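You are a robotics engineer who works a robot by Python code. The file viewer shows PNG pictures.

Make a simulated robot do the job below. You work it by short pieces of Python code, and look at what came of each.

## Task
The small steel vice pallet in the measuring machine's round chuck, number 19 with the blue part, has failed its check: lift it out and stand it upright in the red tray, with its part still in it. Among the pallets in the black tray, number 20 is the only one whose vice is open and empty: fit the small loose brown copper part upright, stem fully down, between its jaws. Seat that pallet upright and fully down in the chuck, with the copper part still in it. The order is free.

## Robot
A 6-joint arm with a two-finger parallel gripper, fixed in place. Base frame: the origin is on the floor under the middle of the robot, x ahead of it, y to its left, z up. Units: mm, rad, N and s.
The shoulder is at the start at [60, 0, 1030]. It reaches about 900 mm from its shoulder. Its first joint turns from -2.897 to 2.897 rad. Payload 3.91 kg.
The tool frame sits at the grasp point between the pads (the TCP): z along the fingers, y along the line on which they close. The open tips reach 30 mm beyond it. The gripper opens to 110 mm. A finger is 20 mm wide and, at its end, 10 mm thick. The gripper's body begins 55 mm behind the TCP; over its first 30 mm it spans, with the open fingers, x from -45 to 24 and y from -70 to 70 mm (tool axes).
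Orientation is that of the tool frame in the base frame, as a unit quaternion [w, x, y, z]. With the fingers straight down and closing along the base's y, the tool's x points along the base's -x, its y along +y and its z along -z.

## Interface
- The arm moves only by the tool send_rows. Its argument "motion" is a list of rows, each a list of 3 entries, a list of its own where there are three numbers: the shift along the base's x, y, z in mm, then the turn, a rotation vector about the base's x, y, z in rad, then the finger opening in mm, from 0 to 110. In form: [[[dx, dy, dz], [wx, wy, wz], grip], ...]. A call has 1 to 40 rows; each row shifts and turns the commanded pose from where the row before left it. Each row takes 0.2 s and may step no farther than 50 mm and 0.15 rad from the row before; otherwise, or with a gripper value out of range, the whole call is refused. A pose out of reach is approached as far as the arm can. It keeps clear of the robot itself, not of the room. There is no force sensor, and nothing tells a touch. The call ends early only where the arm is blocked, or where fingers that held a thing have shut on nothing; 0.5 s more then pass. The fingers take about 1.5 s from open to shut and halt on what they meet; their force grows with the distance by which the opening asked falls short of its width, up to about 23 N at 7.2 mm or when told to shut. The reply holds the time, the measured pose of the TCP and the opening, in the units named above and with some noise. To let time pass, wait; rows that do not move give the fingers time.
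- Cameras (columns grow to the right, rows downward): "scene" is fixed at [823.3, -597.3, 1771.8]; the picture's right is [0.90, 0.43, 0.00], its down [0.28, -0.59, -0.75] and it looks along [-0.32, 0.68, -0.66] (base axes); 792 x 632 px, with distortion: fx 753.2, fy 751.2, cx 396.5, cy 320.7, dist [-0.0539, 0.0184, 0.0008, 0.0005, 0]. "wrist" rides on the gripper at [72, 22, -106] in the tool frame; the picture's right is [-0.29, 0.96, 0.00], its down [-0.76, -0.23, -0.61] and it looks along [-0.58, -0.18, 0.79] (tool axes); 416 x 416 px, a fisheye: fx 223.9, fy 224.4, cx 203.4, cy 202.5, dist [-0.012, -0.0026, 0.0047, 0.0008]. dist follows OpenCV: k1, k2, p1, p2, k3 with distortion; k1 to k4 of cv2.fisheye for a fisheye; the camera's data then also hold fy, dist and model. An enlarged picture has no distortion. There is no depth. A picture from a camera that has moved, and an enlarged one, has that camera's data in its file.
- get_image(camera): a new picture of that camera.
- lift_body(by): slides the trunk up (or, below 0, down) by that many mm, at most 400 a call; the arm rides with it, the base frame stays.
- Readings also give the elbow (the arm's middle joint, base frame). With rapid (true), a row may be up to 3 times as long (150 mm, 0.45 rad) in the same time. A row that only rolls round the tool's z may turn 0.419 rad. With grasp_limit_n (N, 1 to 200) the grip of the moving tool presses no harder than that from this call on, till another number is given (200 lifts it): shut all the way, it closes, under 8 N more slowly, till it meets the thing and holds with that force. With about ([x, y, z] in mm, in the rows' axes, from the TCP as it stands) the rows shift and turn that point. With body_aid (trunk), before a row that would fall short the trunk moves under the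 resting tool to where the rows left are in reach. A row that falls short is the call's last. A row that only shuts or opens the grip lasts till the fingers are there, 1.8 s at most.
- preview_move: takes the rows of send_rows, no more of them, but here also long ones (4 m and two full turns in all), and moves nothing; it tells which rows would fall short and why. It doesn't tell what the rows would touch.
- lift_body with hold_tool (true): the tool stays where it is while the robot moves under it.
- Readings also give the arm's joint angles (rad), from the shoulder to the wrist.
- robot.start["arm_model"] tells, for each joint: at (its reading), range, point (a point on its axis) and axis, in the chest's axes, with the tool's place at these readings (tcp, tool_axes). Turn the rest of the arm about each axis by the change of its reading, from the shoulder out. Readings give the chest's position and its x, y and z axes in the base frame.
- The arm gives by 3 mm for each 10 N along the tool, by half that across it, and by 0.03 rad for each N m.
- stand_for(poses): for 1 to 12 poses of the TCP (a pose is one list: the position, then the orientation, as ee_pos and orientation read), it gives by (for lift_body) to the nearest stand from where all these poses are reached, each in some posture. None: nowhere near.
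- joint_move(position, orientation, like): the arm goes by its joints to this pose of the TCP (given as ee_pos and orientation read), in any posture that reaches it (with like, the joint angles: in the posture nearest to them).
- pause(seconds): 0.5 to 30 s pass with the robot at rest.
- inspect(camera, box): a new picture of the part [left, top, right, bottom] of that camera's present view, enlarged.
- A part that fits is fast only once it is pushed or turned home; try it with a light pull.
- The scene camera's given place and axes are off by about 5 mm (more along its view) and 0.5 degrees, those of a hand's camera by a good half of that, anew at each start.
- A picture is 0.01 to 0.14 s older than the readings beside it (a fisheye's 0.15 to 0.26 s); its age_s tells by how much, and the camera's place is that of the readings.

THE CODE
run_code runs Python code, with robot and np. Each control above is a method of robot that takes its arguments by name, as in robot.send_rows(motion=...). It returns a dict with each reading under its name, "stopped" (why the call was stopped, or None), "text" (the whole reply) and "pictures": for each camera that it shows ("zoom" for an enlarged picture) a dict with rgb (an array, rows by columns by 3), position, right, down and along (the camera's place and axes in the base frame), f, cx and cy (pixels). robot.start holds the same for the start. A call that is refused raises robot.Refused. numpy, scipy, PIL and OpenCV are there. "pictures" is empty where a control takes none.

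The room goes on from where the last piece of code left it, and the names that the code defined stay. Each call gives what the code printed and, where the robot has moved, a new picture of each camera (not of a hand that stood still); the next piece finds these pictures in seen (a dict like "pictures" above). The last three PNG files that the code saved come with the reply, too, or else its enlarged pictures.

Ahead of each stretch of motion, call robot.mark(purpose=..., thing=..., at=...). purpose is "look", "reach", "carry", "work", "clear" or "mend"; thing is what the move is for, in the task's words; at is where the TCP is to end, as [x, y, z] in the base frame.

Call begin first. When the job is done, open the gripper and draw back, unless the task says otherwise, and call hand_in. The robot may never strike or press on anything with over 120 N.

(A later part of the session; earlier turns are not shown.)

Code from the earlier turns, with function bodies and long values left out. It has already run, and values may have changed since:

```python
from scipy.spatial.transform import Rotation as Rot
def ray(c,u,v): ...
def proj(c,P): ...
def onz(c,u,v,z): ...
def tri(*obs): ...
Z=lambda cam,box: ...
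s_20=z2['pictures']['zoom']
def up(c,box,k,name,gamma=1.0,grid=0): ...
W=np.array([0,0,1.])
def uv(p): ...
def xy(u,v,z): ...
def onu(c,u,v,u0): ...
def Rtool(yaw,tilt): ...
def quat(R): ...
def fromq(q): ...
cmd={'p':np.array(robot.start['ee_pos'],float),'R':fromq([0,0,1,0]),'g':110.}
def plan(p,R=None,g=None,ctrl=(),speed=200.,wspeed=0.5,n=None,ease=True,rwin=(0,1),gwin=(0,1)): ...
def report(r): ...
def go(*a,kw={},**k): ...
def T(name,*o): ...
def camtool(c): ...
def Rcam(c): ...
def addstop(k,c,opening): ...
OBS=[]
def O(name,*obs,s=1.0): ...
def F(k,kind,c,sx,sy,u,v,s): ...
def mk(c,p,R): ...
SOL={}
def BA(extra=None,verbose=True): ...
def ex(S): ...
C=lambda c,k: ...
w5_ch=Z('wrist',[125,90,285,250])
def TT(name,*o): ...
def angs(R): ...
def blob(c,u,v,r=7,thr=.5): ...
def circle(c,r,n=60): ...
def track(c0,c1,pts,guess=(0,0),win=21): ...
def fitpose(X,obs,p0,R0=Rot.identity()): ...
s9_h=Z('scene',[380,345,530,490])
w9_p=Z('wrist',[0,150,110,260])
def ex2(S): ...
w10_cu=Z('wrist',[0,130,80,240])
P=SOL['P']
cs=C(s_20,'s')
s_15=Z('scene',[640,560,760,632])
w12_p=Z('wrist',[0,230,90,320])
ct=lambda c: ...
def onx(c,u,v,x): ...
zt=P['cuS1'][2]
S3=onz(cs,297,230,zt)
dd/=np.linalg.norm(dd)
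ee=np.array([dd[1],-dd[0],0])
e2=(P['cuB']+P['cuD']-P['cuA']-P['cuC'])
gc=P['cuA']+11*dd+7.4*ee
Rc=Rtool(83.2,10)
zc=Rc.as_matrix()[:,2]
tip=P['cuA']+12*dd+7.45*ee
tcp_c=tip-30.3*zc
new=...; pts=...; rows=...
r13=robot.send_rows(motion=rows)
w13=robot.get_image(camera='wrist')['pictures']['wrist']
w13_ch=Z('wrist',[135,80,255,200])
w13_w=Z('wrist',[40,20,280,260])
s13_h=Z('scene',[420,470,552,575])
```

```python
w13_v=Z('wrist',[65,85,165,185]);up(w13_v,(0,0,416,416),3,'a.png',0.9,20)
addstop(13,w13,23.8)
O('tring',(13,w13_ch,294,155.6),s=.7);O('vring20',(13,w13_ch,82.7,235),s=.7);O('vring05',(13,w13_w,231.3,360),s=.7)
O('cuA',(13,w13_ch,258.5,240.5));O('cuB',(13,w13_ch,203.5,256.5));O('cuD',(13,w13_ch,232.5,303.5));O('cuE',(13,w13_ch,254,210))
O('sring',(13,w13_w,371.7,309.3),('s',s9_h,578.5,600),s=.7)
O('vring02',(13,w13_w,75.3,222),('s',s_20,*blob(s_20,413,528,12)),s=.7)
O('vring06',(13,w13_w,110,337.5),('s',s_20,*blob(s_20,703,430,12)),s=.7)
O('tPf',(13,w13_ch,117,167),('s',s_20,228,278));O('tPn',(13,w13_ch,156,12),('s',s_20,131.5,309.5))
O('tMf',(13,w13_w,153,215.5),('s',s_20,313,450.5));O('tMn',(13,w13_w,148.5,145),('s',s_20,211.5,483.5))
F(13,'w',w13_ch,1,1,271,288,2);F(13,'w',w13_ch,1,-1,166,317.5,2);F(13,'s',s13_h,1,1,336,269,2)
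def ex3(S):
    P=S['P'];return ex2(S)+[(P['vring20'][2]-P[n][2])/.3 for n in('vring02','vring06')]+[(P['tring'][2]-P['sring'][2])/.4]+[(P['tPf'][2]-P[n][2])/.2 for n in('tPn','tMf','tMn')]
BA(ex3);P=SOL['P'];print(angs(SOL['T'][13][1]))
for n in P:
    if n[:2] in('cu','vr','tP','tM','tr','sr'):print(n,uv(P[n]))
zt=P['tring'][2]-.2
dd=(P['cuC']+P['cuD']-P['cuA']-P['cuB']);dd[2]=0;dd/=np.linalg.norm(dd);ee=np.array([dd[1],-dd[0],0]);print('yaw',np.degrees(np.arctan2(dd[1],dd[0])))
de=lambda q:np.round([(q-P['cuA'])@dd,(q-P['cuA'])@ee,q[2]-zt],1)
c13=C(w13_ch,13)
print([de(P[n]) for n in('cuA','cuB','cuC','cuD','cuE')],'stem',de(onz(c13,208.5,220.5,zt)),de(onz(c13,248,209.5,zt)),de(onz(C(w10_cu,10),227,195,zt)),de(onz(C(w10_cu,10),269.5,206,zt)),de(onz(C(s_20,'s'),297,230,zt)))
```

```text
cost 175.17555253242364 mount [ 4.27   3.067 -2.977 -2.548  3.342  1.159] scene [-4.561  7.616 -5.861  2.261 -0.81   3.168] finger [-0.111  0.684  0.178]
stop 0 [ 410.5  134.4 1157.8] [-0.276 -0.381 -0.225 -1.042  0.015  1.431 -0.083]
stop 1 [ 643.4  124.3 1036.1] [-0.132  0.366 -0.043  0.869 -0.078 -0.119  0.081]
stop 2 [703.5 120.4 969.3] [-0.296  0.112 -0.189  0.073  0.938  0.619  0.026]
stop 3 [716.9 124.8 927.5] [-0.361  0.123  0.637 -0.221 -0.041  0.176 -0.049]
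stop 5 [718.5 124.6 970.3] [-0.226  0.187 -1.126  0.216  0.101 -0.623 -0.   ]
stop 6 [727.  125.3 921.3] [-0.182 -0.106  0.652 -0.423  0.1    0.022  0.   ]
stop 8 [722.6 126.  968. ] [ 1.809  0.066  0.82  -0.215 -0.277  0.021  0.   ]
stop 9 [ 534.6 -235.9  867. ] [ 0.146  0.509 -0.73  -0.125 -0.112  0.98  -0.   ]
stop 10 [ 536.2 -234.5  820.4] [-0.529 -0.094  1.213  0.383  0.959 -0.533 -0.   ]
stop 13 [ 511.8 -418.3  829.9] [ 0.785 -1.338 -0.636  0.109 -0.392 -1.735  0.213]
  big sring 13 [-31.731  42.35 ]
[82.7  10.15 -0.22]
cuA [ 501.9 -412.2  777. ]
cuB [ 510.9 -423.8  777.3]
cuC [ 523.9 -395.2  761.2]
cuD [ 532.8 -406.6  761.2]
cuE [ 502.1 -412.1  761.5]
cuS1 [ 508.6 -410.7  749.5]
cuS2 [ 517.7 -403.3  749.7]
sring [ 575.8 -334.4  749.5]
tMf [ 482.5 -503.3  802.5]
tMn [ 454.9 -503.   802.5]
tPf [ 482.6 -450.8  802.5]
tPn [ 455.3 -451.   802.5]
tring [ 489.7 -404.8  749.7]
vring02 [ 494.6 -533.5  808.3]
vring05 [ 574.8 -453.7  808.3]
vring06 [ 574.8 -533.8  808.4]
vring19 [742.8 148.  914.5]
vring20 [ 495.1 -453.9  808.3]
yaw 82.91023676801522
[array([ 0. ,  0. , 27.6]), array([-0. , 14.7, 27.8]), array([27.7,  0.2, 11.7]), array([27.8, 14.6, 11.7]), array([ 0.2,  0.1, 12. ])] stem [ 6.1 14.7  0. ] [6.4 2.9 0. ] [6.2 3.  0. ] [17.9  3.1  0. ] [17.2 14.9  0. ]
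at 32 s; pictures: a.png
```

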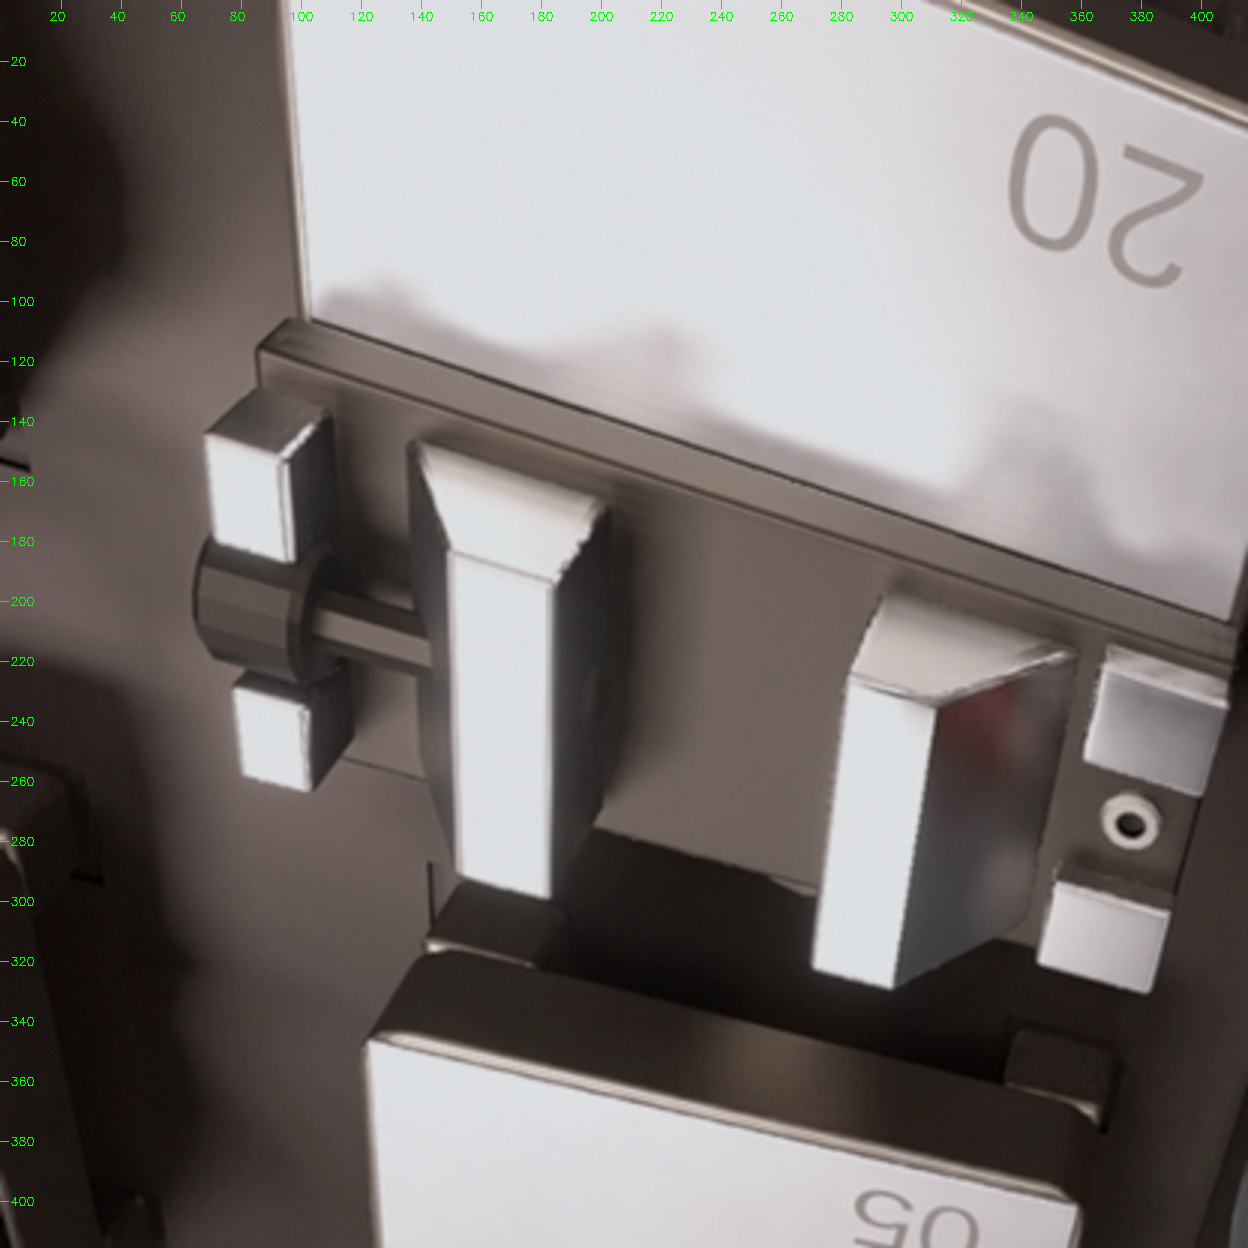

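```python
OBS[:]=[o for o in OBS if o[0]!='sring'];SOL['P'].pop('sring')
O('sring',(13,w13_w,371.7,309.3),('s',s_20,201,2),s=1)
O('jF1',(13,w13_v,283,224),('s',s_20,272.5,305.5));O('jF2',(13,w13_v,271,322.5),('s',s_20,346,281.5),(9,w9_p,54,204))
O('jM1',(13,w13_v,184.5,194),('s',s_20,296.5,355.5));O('jM2',(13,w13_v,183.5,299.5),('s',s_20,372.5,331.5),(9,w9_p,32,212))
BA(ex3);P=SOL['P'];print(angs(SOL['T'][13][1]))
for n in P:
    if n[:2] in('cu','jF','jM','tP','tM','tr','sr'):print(n,uv(P[n]))
zt=P['tring'][2]-.2
dd=(P['cuC']+P['cuD']-P['cuA']-P['cuB']);dd[2]=0;dd/=np.linalg.norm(dd);ee=np.array([dd[1],-dd[0],0]);yawc=np.degrees(np.arctan2(dd[1],dd[0]));print(yawc)
tip=P['cuA']+12*dd+7.4*ee;tip[2]=zt+15.5
tcp_c=tip-30.3*zc;delta=tcp_c-SOL['T'][13][0];print('delta',uv(delta))
r14=go(cmd['p']+delta,Rot.from_rotvec(np.radians(yawc-angs(SOL['T'][13][1])[0])*W)*cmd['R'],ctrl=[cmd['p']+delta*[1,1,.35]],speed=50)
w14=robot.get_image(camera='wrist')['pictures']['wrist']
w14_ch=Z('wrist',[135,90,255,210]);w14_w=Z('wrist',[40,20,280,260])
s14_h=Z('scene',[420,470,552,575])
up(w14_ch,(0,0,416,416),3,'a.png',0.6,20)
up(s14_h,(200,200,600,520),2,'c.png',0.7,20)
```

```text
cost 34.975444619092116 mount [ 4.225  3.091 -2.937 -2.221  3.591  0.898] scene [-4.996  7.967 -4.89   1.639 -1.311  3.093] finger [-0.112  0.675  0.19 ]
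stop 0 [ 410.5  134.3 1157.9] [-0.254 -0.402 -0.162 -0.93  -0.14   1.35  -0.088]
stop 1 [ 643.5  124.3 1036.1] [-0.132  0.385 -0.057  0.892 -0.072 -0.124  0.081]
stop 2 [703.5 120.4 969.2] [-0.29   0.116 -0.23   0.103  0.903  0.589  0.024]
stop 3 [716.9 124.8 927.5] [-0.357  0.108  0.6   -0.215 -0.032  0.166 -0.048]
stop 5 [718.5 124.6 970.3] [-0.224  0.191 -1.162  0.221  0.103 -0.631 -0.   ]
stop 6 [727.  125.3 921.3] [-0.169 -0.119  0.598 -0.404  0.045 -0.036  0.   ]
stop 8 [722.6 126.  967.9] [ 1.813  0.071  0.772 -0.18  -0.323 -0.025 -0.   ]
stop 9 [ 534.6 -235.9  867.1] [ 0.108  0.553 -0.635 -0.494 -0.131  0.836 -0.   ]
stop 10 [ 536.1 -234.5  820.5] [-0.531 -0.145  1.301  0.31   0.948 -0.603 -0.   ]
stop 13 [ 511.8 -418.3  829.8] [ 0.796 -1.303 -0.678  0.033 -0.261 -1.136  0.218]
[82.73 10.15 -0.22]
cuA [ 501.9 -412.2  777.2]
cuB [ 510.9 -423.8  777.4]
cuC [ 523.9 -395.3  761.3]
cuD [ 532.8 -406.6  761.3]
cuE [ 502.1 -412.2  761.7]
cuS1 [ 508.7 -410.8  749.6]
cuS2 [ 517.7 -403.4  749.9]
jF1 [ 484.9 -470.8  818.2]
jF2 [ 505.5 -470.8  818.6]
jM1 [ 484.6 -486.   818.6]
jM2 [ 505.8 -486.1  818.1]
sring [ 530.6 -334.8  749.9]
tMf [ 482.6 -503.3  802.6]
tMn [ 455.  -503.   802.6]
tPf [ 482.6 -450.8  802.6]
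tPn [ 455.3 -451.   802.6]
tring [ 489.7 -404.8  749.9]
82.88290276057126
delta [ -0.1   4.3 -34.8]
t 33.2 stopped None uv [ 512.9 -413.1  794.3] err [ 2.2 -0.9 -0.6] rot err deg [ 0.07 -0.19 -0.53] open 23.8 q [-0.058, 1.157, 0.0, 0.981, 0.209, 0.979, -1.503] chest [1.5, 0.7, 1029.4]
at 33 s; pictures: scene, wrist, a.png, c.png
```

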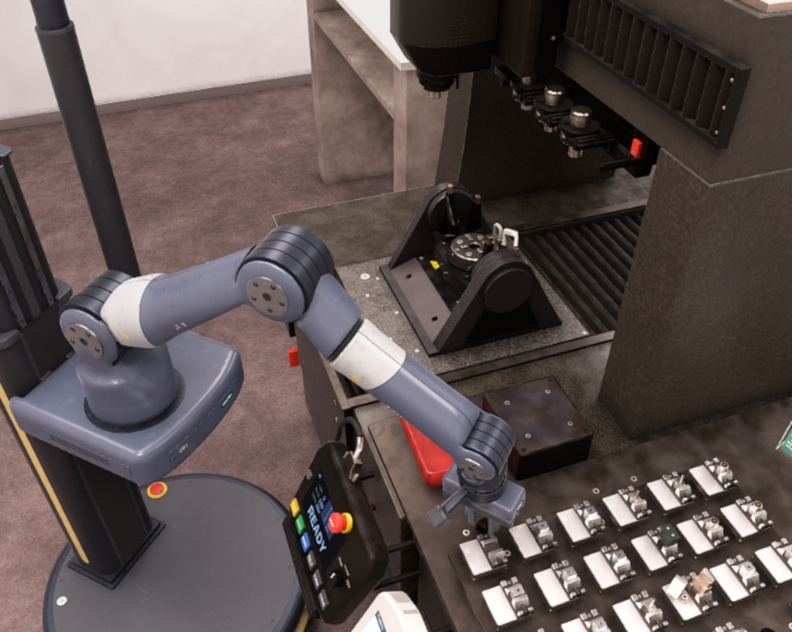

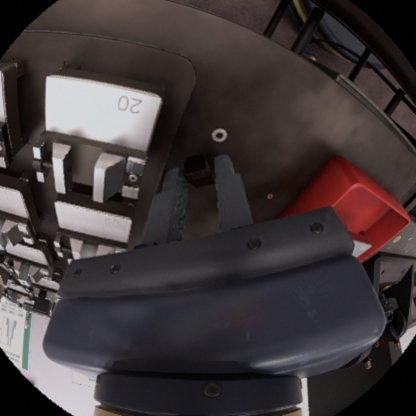

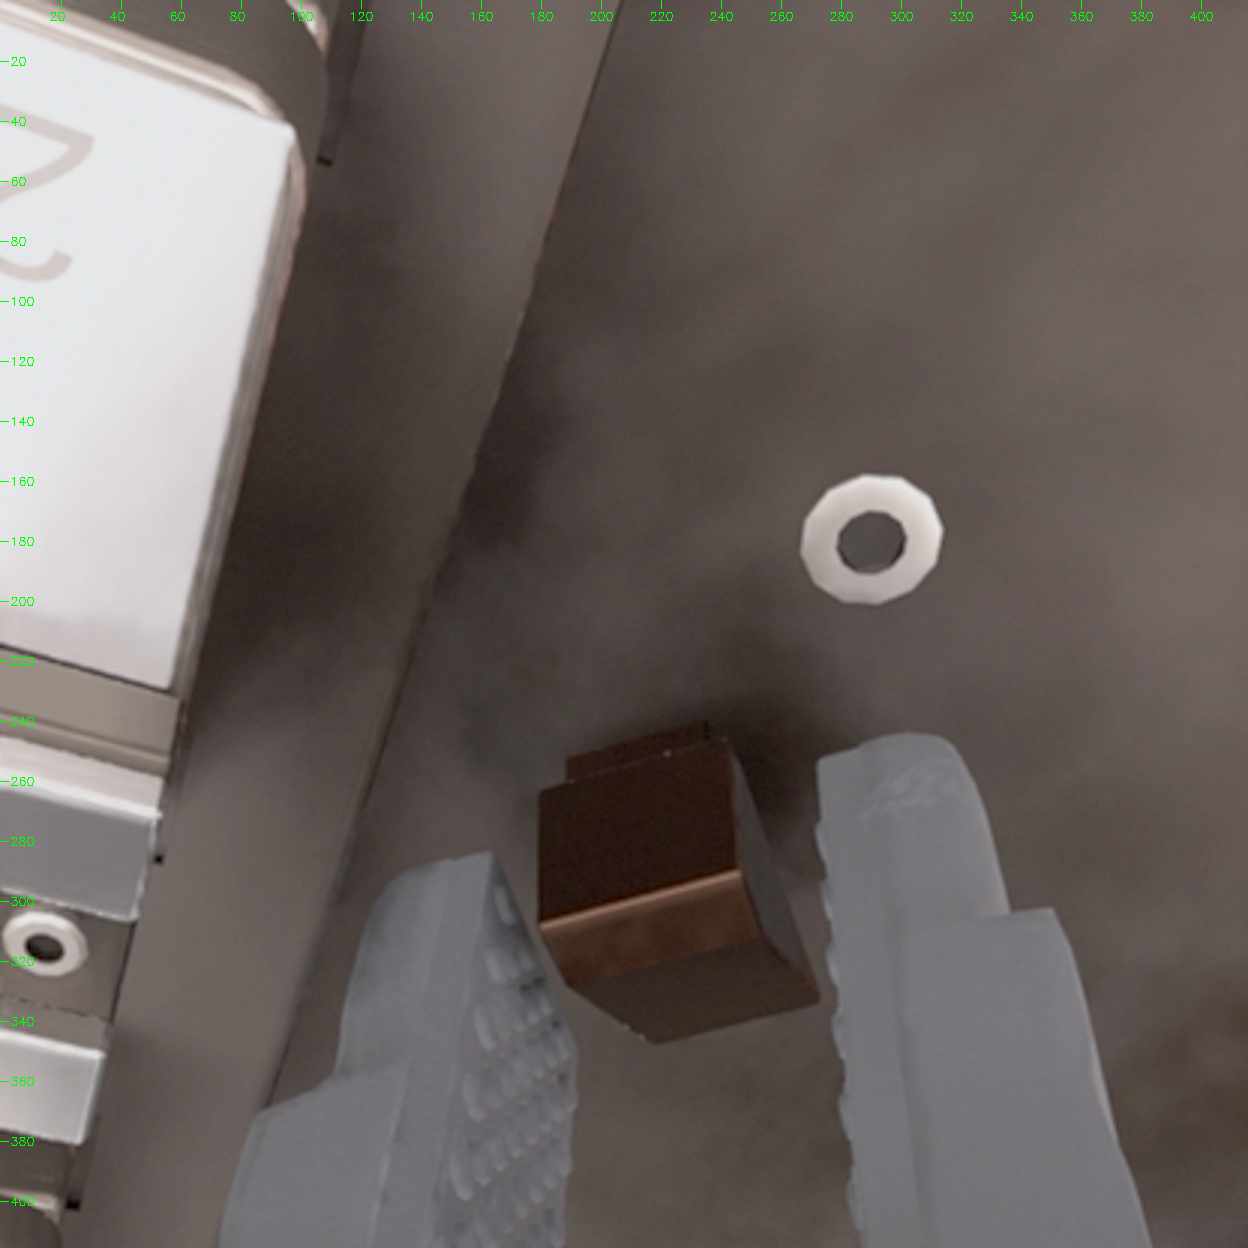

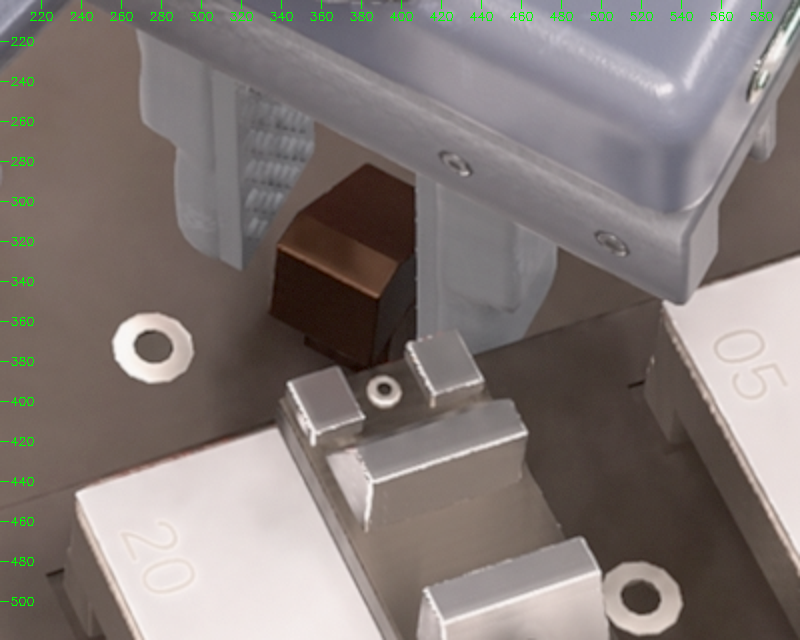

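```python
addstop(14,w14,23.8)
O('tring',(14,w14_ch,290.5,179.6),s=.7);O('vring20',(14,w14_ch,15,314.6),s=.7)
O('cuA',(14,w14_ch,246.5,289.5));O('cuB',(14,w14_ch,180,307));O('cuD',(14,w14_ch,218,347.5));O('cuC',(14,w14_ch,273.5,333));O('cuE',(14,w14_ch,242,245.5));O('cuS1',(14,w14_ch,235.5,239.5))
O('tPf',(14,w14_ch,56.5,229));O('tPn',(14,w14_ch,98.5,42))
BA(ex3,verbose=False)
for n,r_ in (('sring',6),('vring02',9)):
    u,v=proj(C(w14_w,14),SOL['P'][n])[0]
    if 12<u<404 and 12<v<404:
        q=blob(w14_w,u,v,r_);print(n,u,v,q)
        if np.hypot(q[0]-u,q[1]-v)<2:O(n,(14,w14_w,*q),s=.7)
BA(ex3,verbose=False);P=SOL['P'];p,R,_=SOL['T'][14];print(uv(p),angs(R))
e=np.array([R.inv().apply(P[n]-p) for n in('cuA','cuB','cuC','cuD')]);print(e)
off=e[:,1].mean();print(off)
d=R.apply([0,off,0]) if abs(off)>.7 else np.zeros(3)
rows=([[[float(x) for x in d],[0,0,0],24.]] if abs(off)>.7 else [])+[[[0,0,0],[0,0,0],g] for g in(20.,16.5,13.,0.)]
r15=robot.send_rows(motion=rows);cmd['p']=cmd['p']+d;cmd['g']=0;report(r15)
w15=robot.get_image(camera='wrist')['pictures']['wrist']
w15_ch=Z('wrist',[135,90,255,210])
s15_h=Z('scene',[420,470,552,575])
up(w15_ch,(100,140,380,416),4,'a.png',0.6,20)
up(s15_h,(200,200,600,520),2,'c.png',0.7,20)
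```

```text
sring 376.47187460014277 333.21798103367547 (376.0778417739034, 333.2892711360177)
[ 512.3 -412.6  794.6] [82.71 10.25 -0.14]
[[ 10.712   6.726  15.244]
 [ 10.661  -7.86   15.128]
 [-13.738   6.717  35.782]
 [-13.876  -7.727  35.832]]
-0.5358598044226666
t 34.3 stopped None uv [ 512.7 -412.7  794.5] err [ 1.7 -0.8 -0.4] rot err deg [-0.07  0.26 -0.01] open 14.4 q [-0.059, 1.157, 0.0, 0.976, 0.206, 0.988, -1.508] chest [1.5, 0.7, 1029.4]
at 34 s; pictures: scene, wrist, a.png, c.png
```

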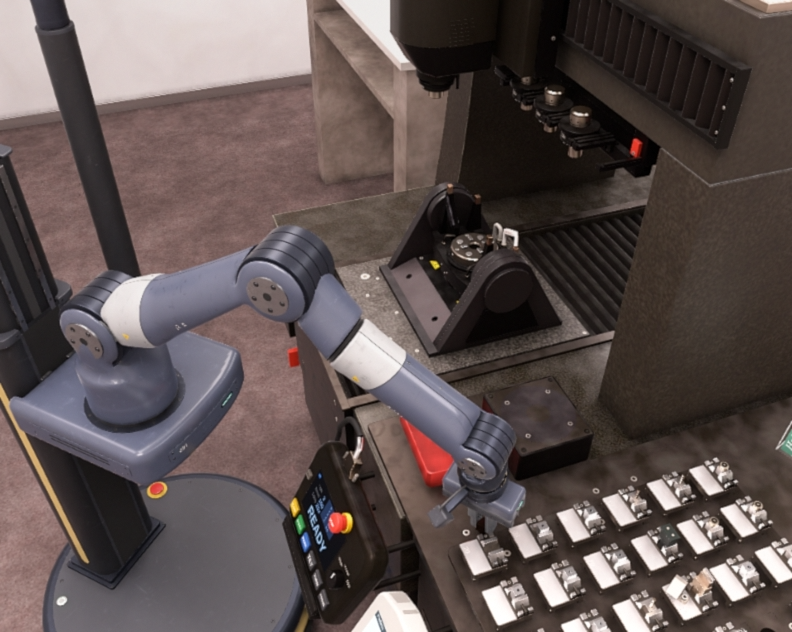

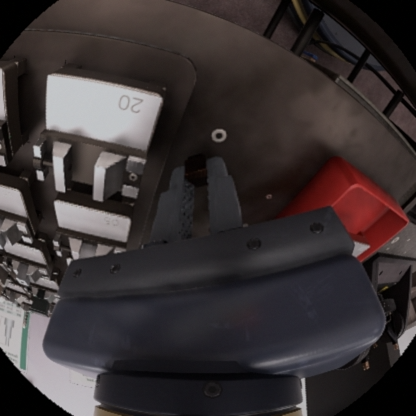

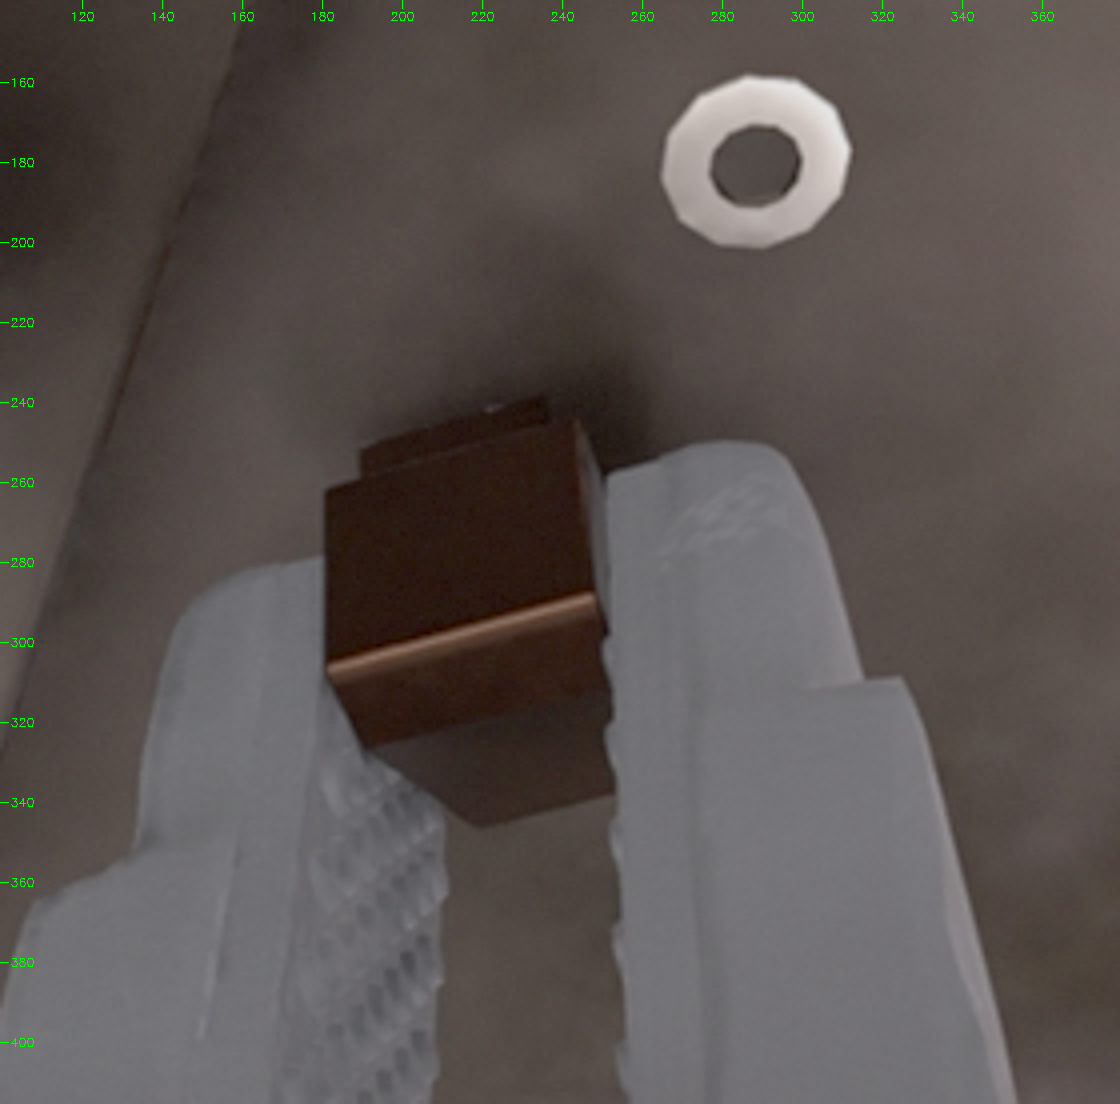

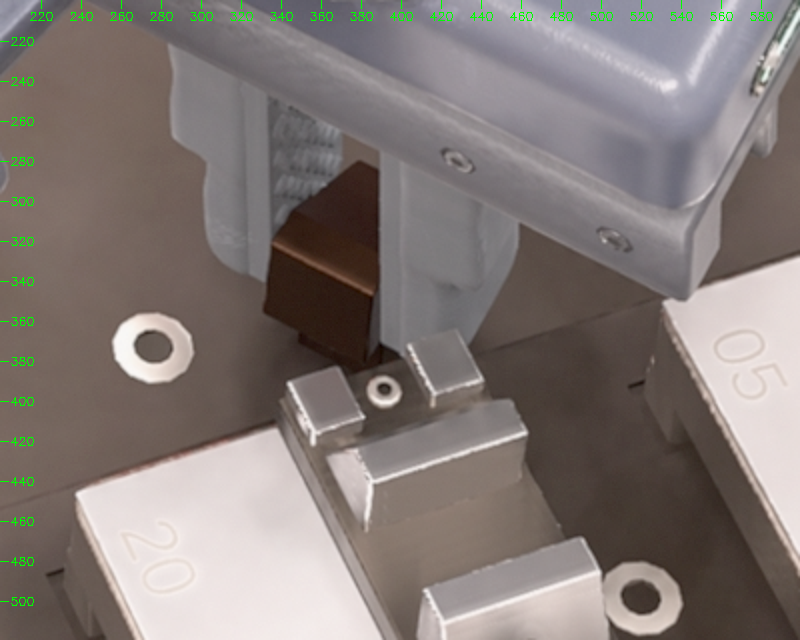

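```python
Rv=Rtool(45.2,10.2)
rows,new,pts=plan(xy(490.8,-474.6,868.5),Rv,ctrl=[xy(512,-409,880),xy(510,-412,905),xy(491,-474.6,900)],speed=70,rwin=(.25,.92))
print(np.array([uv(p) for p in pts]))
ok=all(q[2]>870 or q[1]>-421 for q in [uv(p) for p in pts[:-1]]);print(ok)
if ok:
    robot.mark(purpose='carry',thing='small loose brown copper part',at=[float(x) for x in xy(491,-476.8,852.3)])
    r16=robot.send_rows(motion=rows);cmd.update(new);report(r16)
    w16=robot.get_image(camera='wrist')['pictures']['wrist']
    w16_ch=Z('wrist',[135,90,255,210]);w16_w=Z('wrist',[60,30,300,270])
    s16_h=Z('scene',[420,470,552,575])
    up(w16_ch,(0,0,416,416),3,'a.png',0.7,20)
    up(w16_w,(0,0,416,416),3,'b.png',0.7,20)
    up(s16_h,(200,250,600,632),2,'c.png',0.7,20)
```

```text
[[ 512.1 -410.8  799.4]
 [ 512.  -410.6  809.2]
 [ 511.9 -410.6  822.2]
 [ 511.7 -410.9  835.2]
 [ 511.2 -411.9  848.2]
 [ 510.4 -413.9  861. ]
 [ 509.  -417.9  873.3]
 [ 506.6 -425.   883.9]
 [ 503.1 -435.5  890.5]
 [ 499.3 -447.7  892.1]
 [ 495.5 -459.7  889. ]
 [ 492.3 -469.8  881.6]
 [ 491.  -474.1  873. ]
 [ 490.8 -474.6  868.5]]
True
t 37.5 stopped None uv [ 491.9 -477.5  868.5] err [ 2.9 -1.3  0. ] rot err deg [-0.16  0.07 -0.11] open 14.4 q [0.026, 1.056, 0.0, 0.93, 0.147, 1.037, -0.88] chest [1.2, 1.4, 1030.7]
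at 38 s; pictures: scene, wrist, a.png, b.png, c.png
```

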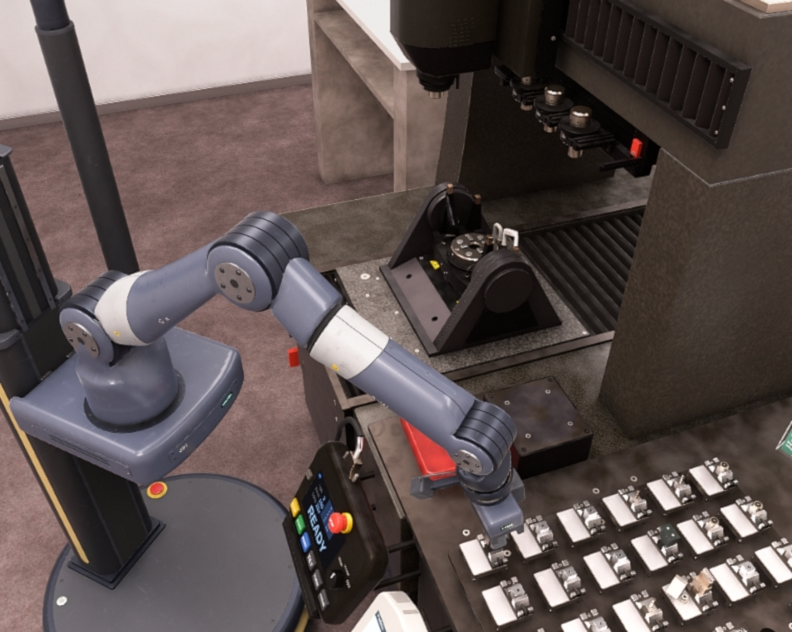

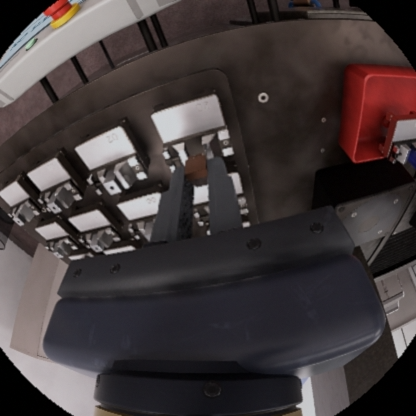

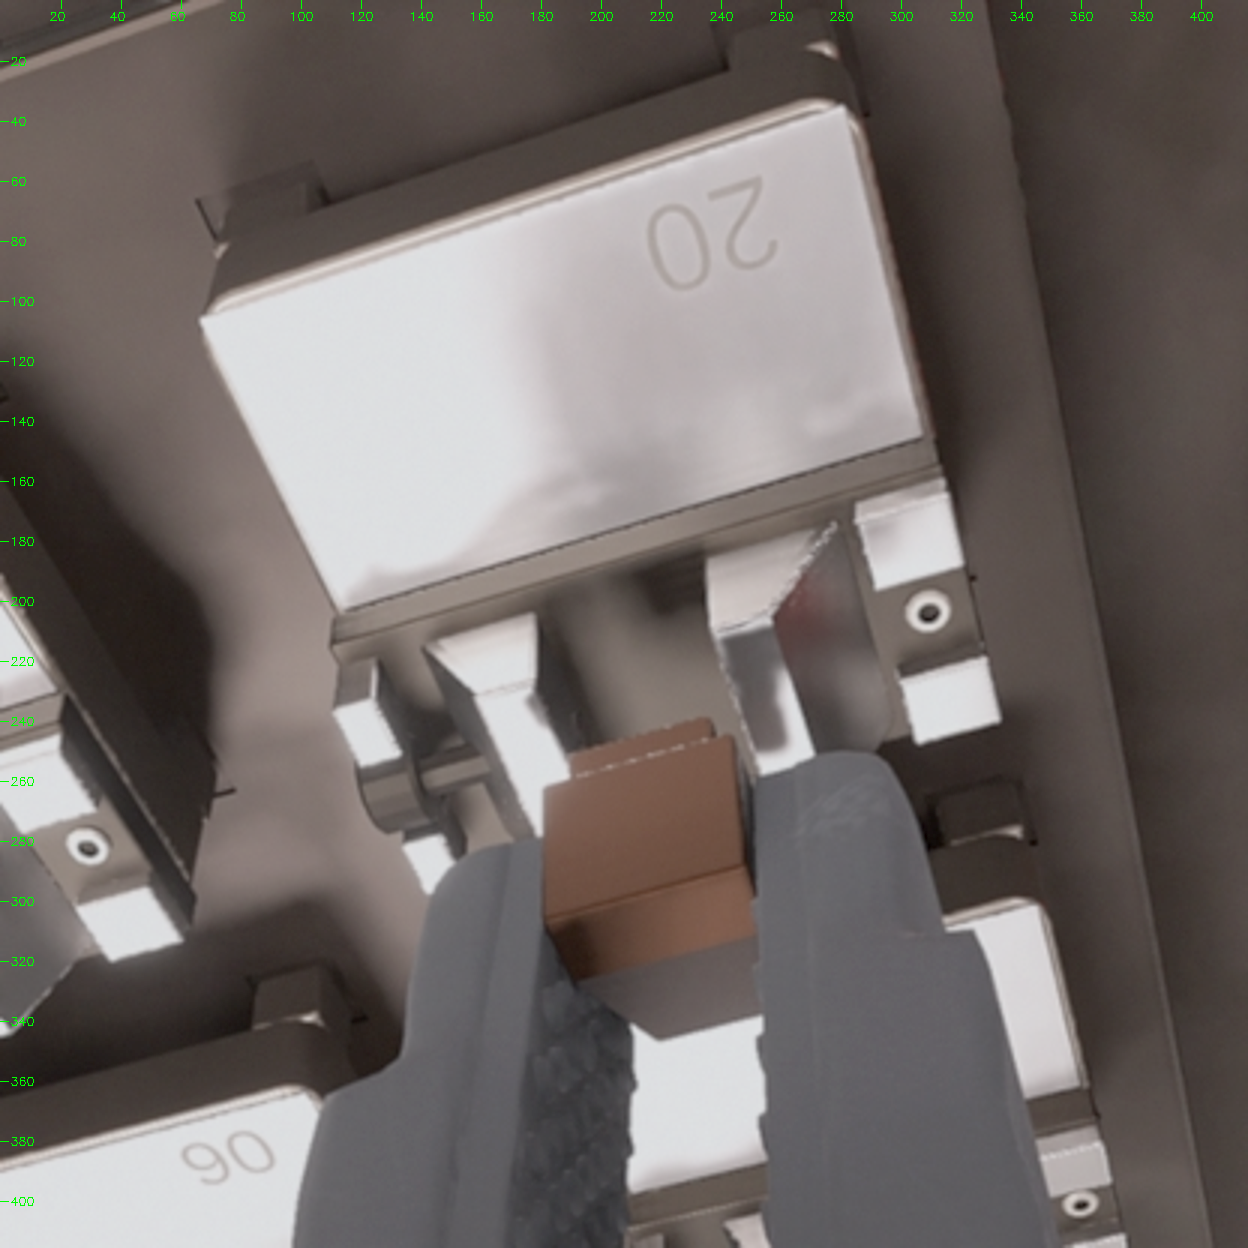

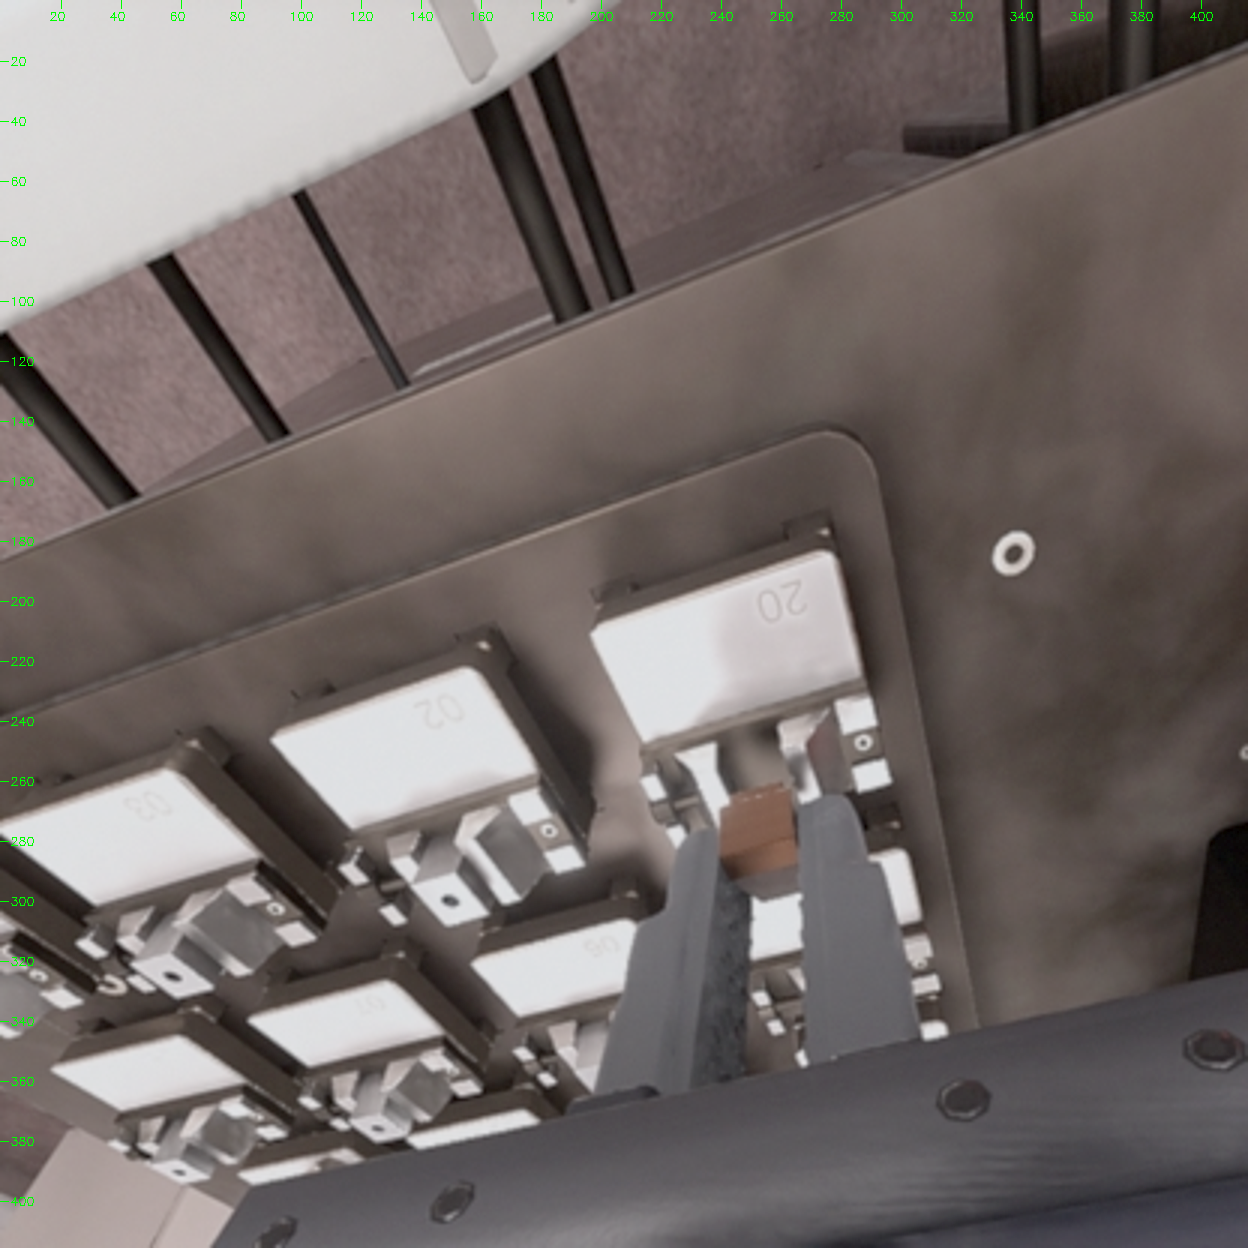

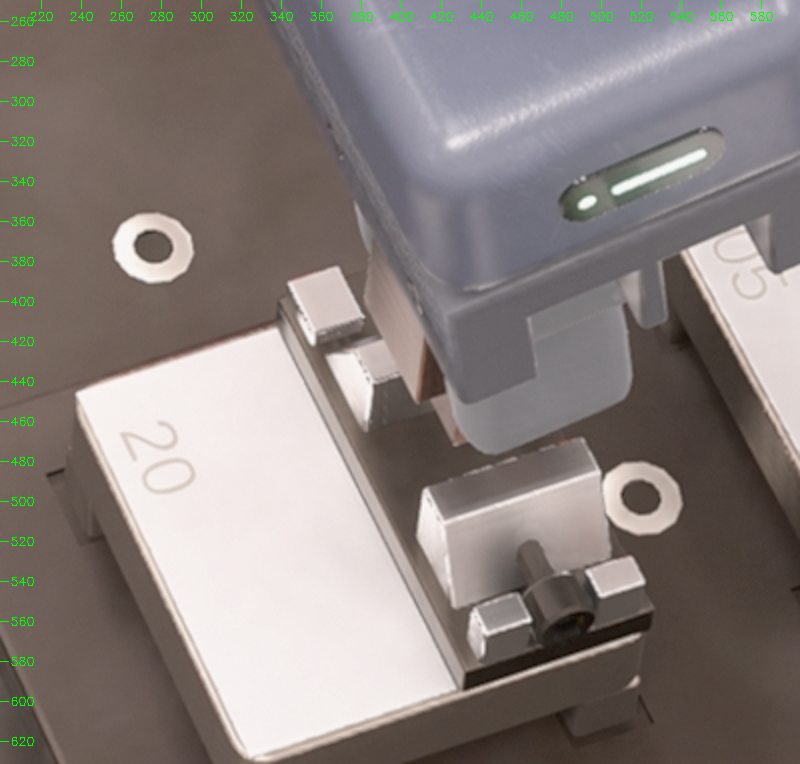

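```python
addstop(16,w16,14.4)
O('vring20',(16,w16_ch,309.3,203.3),s=.7);O('vring02',(16,w16_ch,29.3,282),s=.7);O('vring05',(16,w16_ch,360.3,401.2),s=.7)
O('tring',(16,w16_w,337.8,184.3),s=.6)
O('tPf',(16,w16_ch,307.3,145));O('tPn',(16,w16_ch,281,34.5));O('tMf',(16,w16_ch,113,204));O('tMn',(16,w16_ch,66.5,106))
O('jF1',(16,w16_ch,238.5,211));O('jM1',(16,w16_ch,178.5,227.5))
O('hB',(16,w16_ch,180.8,262.3),('s',s16_h,409,450.5));O('hS',(16,w16_ch,189.8,251.7),('s',s16_h,427,472));O('hA',(16,w16_ch,244.3,244.7),('s',s16_h,382,396))
BA(ex3,verbose=False);P=SOL['P'];p,R,_=SOL['T'][16];print(uv(p),angs(R))
for n in('hA','hB','hS','jF1','jF2','jM1','jM2'):print(n,uv(P[n]))
# part model: x along d, y along -e, origin stem bottom centre
XC=np.array([[0,0,27.6],[0,14.7,27.6],[0,0,11.9],[0,14.7,11.9],[6.1,2.9,0],[6.1,14.7,0],[27.8,14.7,11.9],[6,14.7,27.6]])
XC=np.c_[XC[:,0]-12,8.8-XC[:,1],XC[:,2]]
pxc=[(248.3,288.7),(181.5,306.5),(244.3,244.7),(180.8,262.3),(236.5,238.7),(189.8,251.7),(220,346.7),(191.5,327)]
pp,RR,e=fitpose(XC,[(C(w16_ch,16),range(8),pxc),(C(s16_h,'s'),[2,3,5],[(382,396),(409,450.5),(427,472)])],p+xy(4,-1.6,-45),Rot.from_euler('z',45,degrees=True))
print('stem',uv(pp),RR.as_euler('ZYX',degrees=True),np.abs(e).mean())
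gap=(P['jF1']+P['jF2']+P['jM1']+P['jM2'])/4;print('gap',uv(gap))
s_pd=Z('scene',[290,520,440,632]);up(s_pd,(0,0,792,632),1,'a.png',1.3,40)
w16_pd=Z('wrist',[20,0,180,100]);up(w16_pd,(0,0,416,416),2,'b.png',1.2,20)
w16_19=Z('wrist',[340,70,416,200]);up(w16_19,(0,0,416,416),2,'c.png',.8,20)
```

```text
[ 490.5 -476.1  869.3] [44.9  10.2  -0.13]
hA [ 483.2 -469.1  836.5]
hB [ 483.5 -484.1  835.7]
hS [ 489.4 -484.2  823.6]
jF1 [ 485.2 -470.4  818.5]
jF2 [ 505.7 -470.4  818.9]
jM1 [ 484.9 -485.6  818.8]
jM2 [ 506.  -485.7  818.4]
stem [ 495.3 -478.1  823.7] [45.158  0.389 -0.301] 0.5223505790682698
gap [ 495.5 -478.   818.7]
at 38 s; pictures: a.png, b.png, c.png
```

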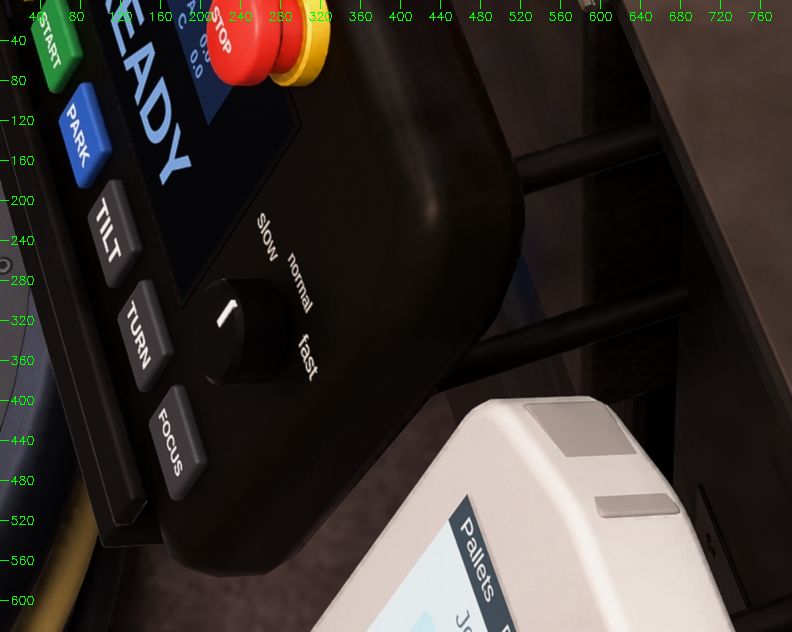

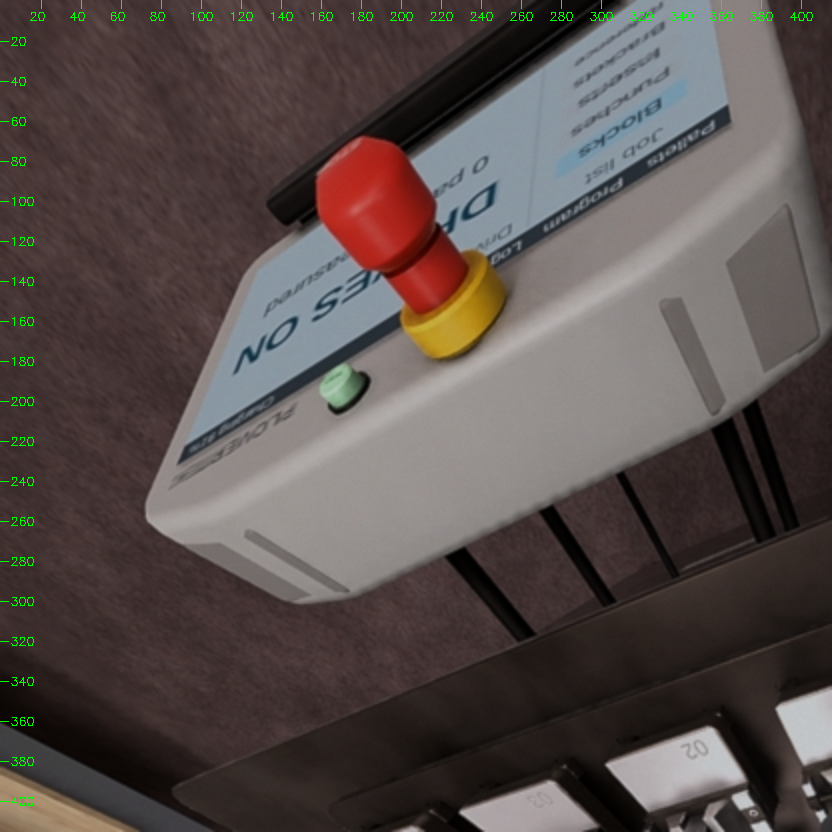

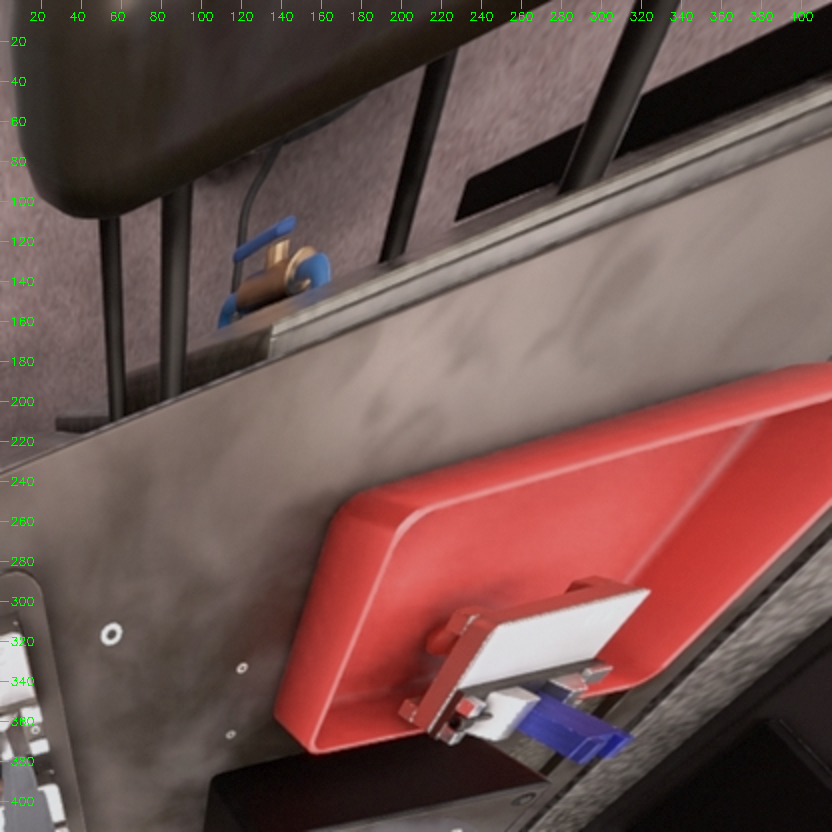

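```python
TT('pendant strip front',('s',s_pd,598,507),(16,w16_pd,335,149));TT('pendant strip back',('s',s_pd,676,505),(16,w16_pd,358,205))
TT('pendant patch',('s',s_pd,568,456),(16,w16_pd,363,131));TT('pendant patch b',('s',s_pd,637,454),(16,w16_pd,382,186))
r17=go(cmd['p']+xy(0.2,0,-17.5),n=7)
w17=robot.get_image(camera='wrist')['pictures']['wrist']
w17_ch=Z('wrist',[135,90,255,210]);w17_w=Z('wrist',[60,30,300,270])
s17_h=Z('scene',[420,470,552,575])
up(w17_ch,(0,0,416,416),3,'a.png',0.7,20)
up(s17_h,(200,250,600,632),2,'c.png',0.7,20)
```

```text
pendant strip front [ 352.9 -493.5  744.7] [0.4, 0.4]
pendant strip back [ 375.5 -494.8  733.6] [0.2, 0.2]
pendant patch [ 351.1 -474.3  739.7] [0.4, 0.4]
pendant patch b [ 371.9 -474.4  728. ] [0.1, 0.1]
t 39.1 stopped None uv [ 489.7 -476.   854.1] err [ 0.1 -1.9  3.1] rot err deg [-0.08 -0.14 -0.12] open 14.4 q [0.026, 1.079, 0.0, 0.939, 0.15, 1.005, -0.887] chest [0.8, 1.4, 1030.8]
at 39 s; pictures: scene, wrist, a.png, c.png
```

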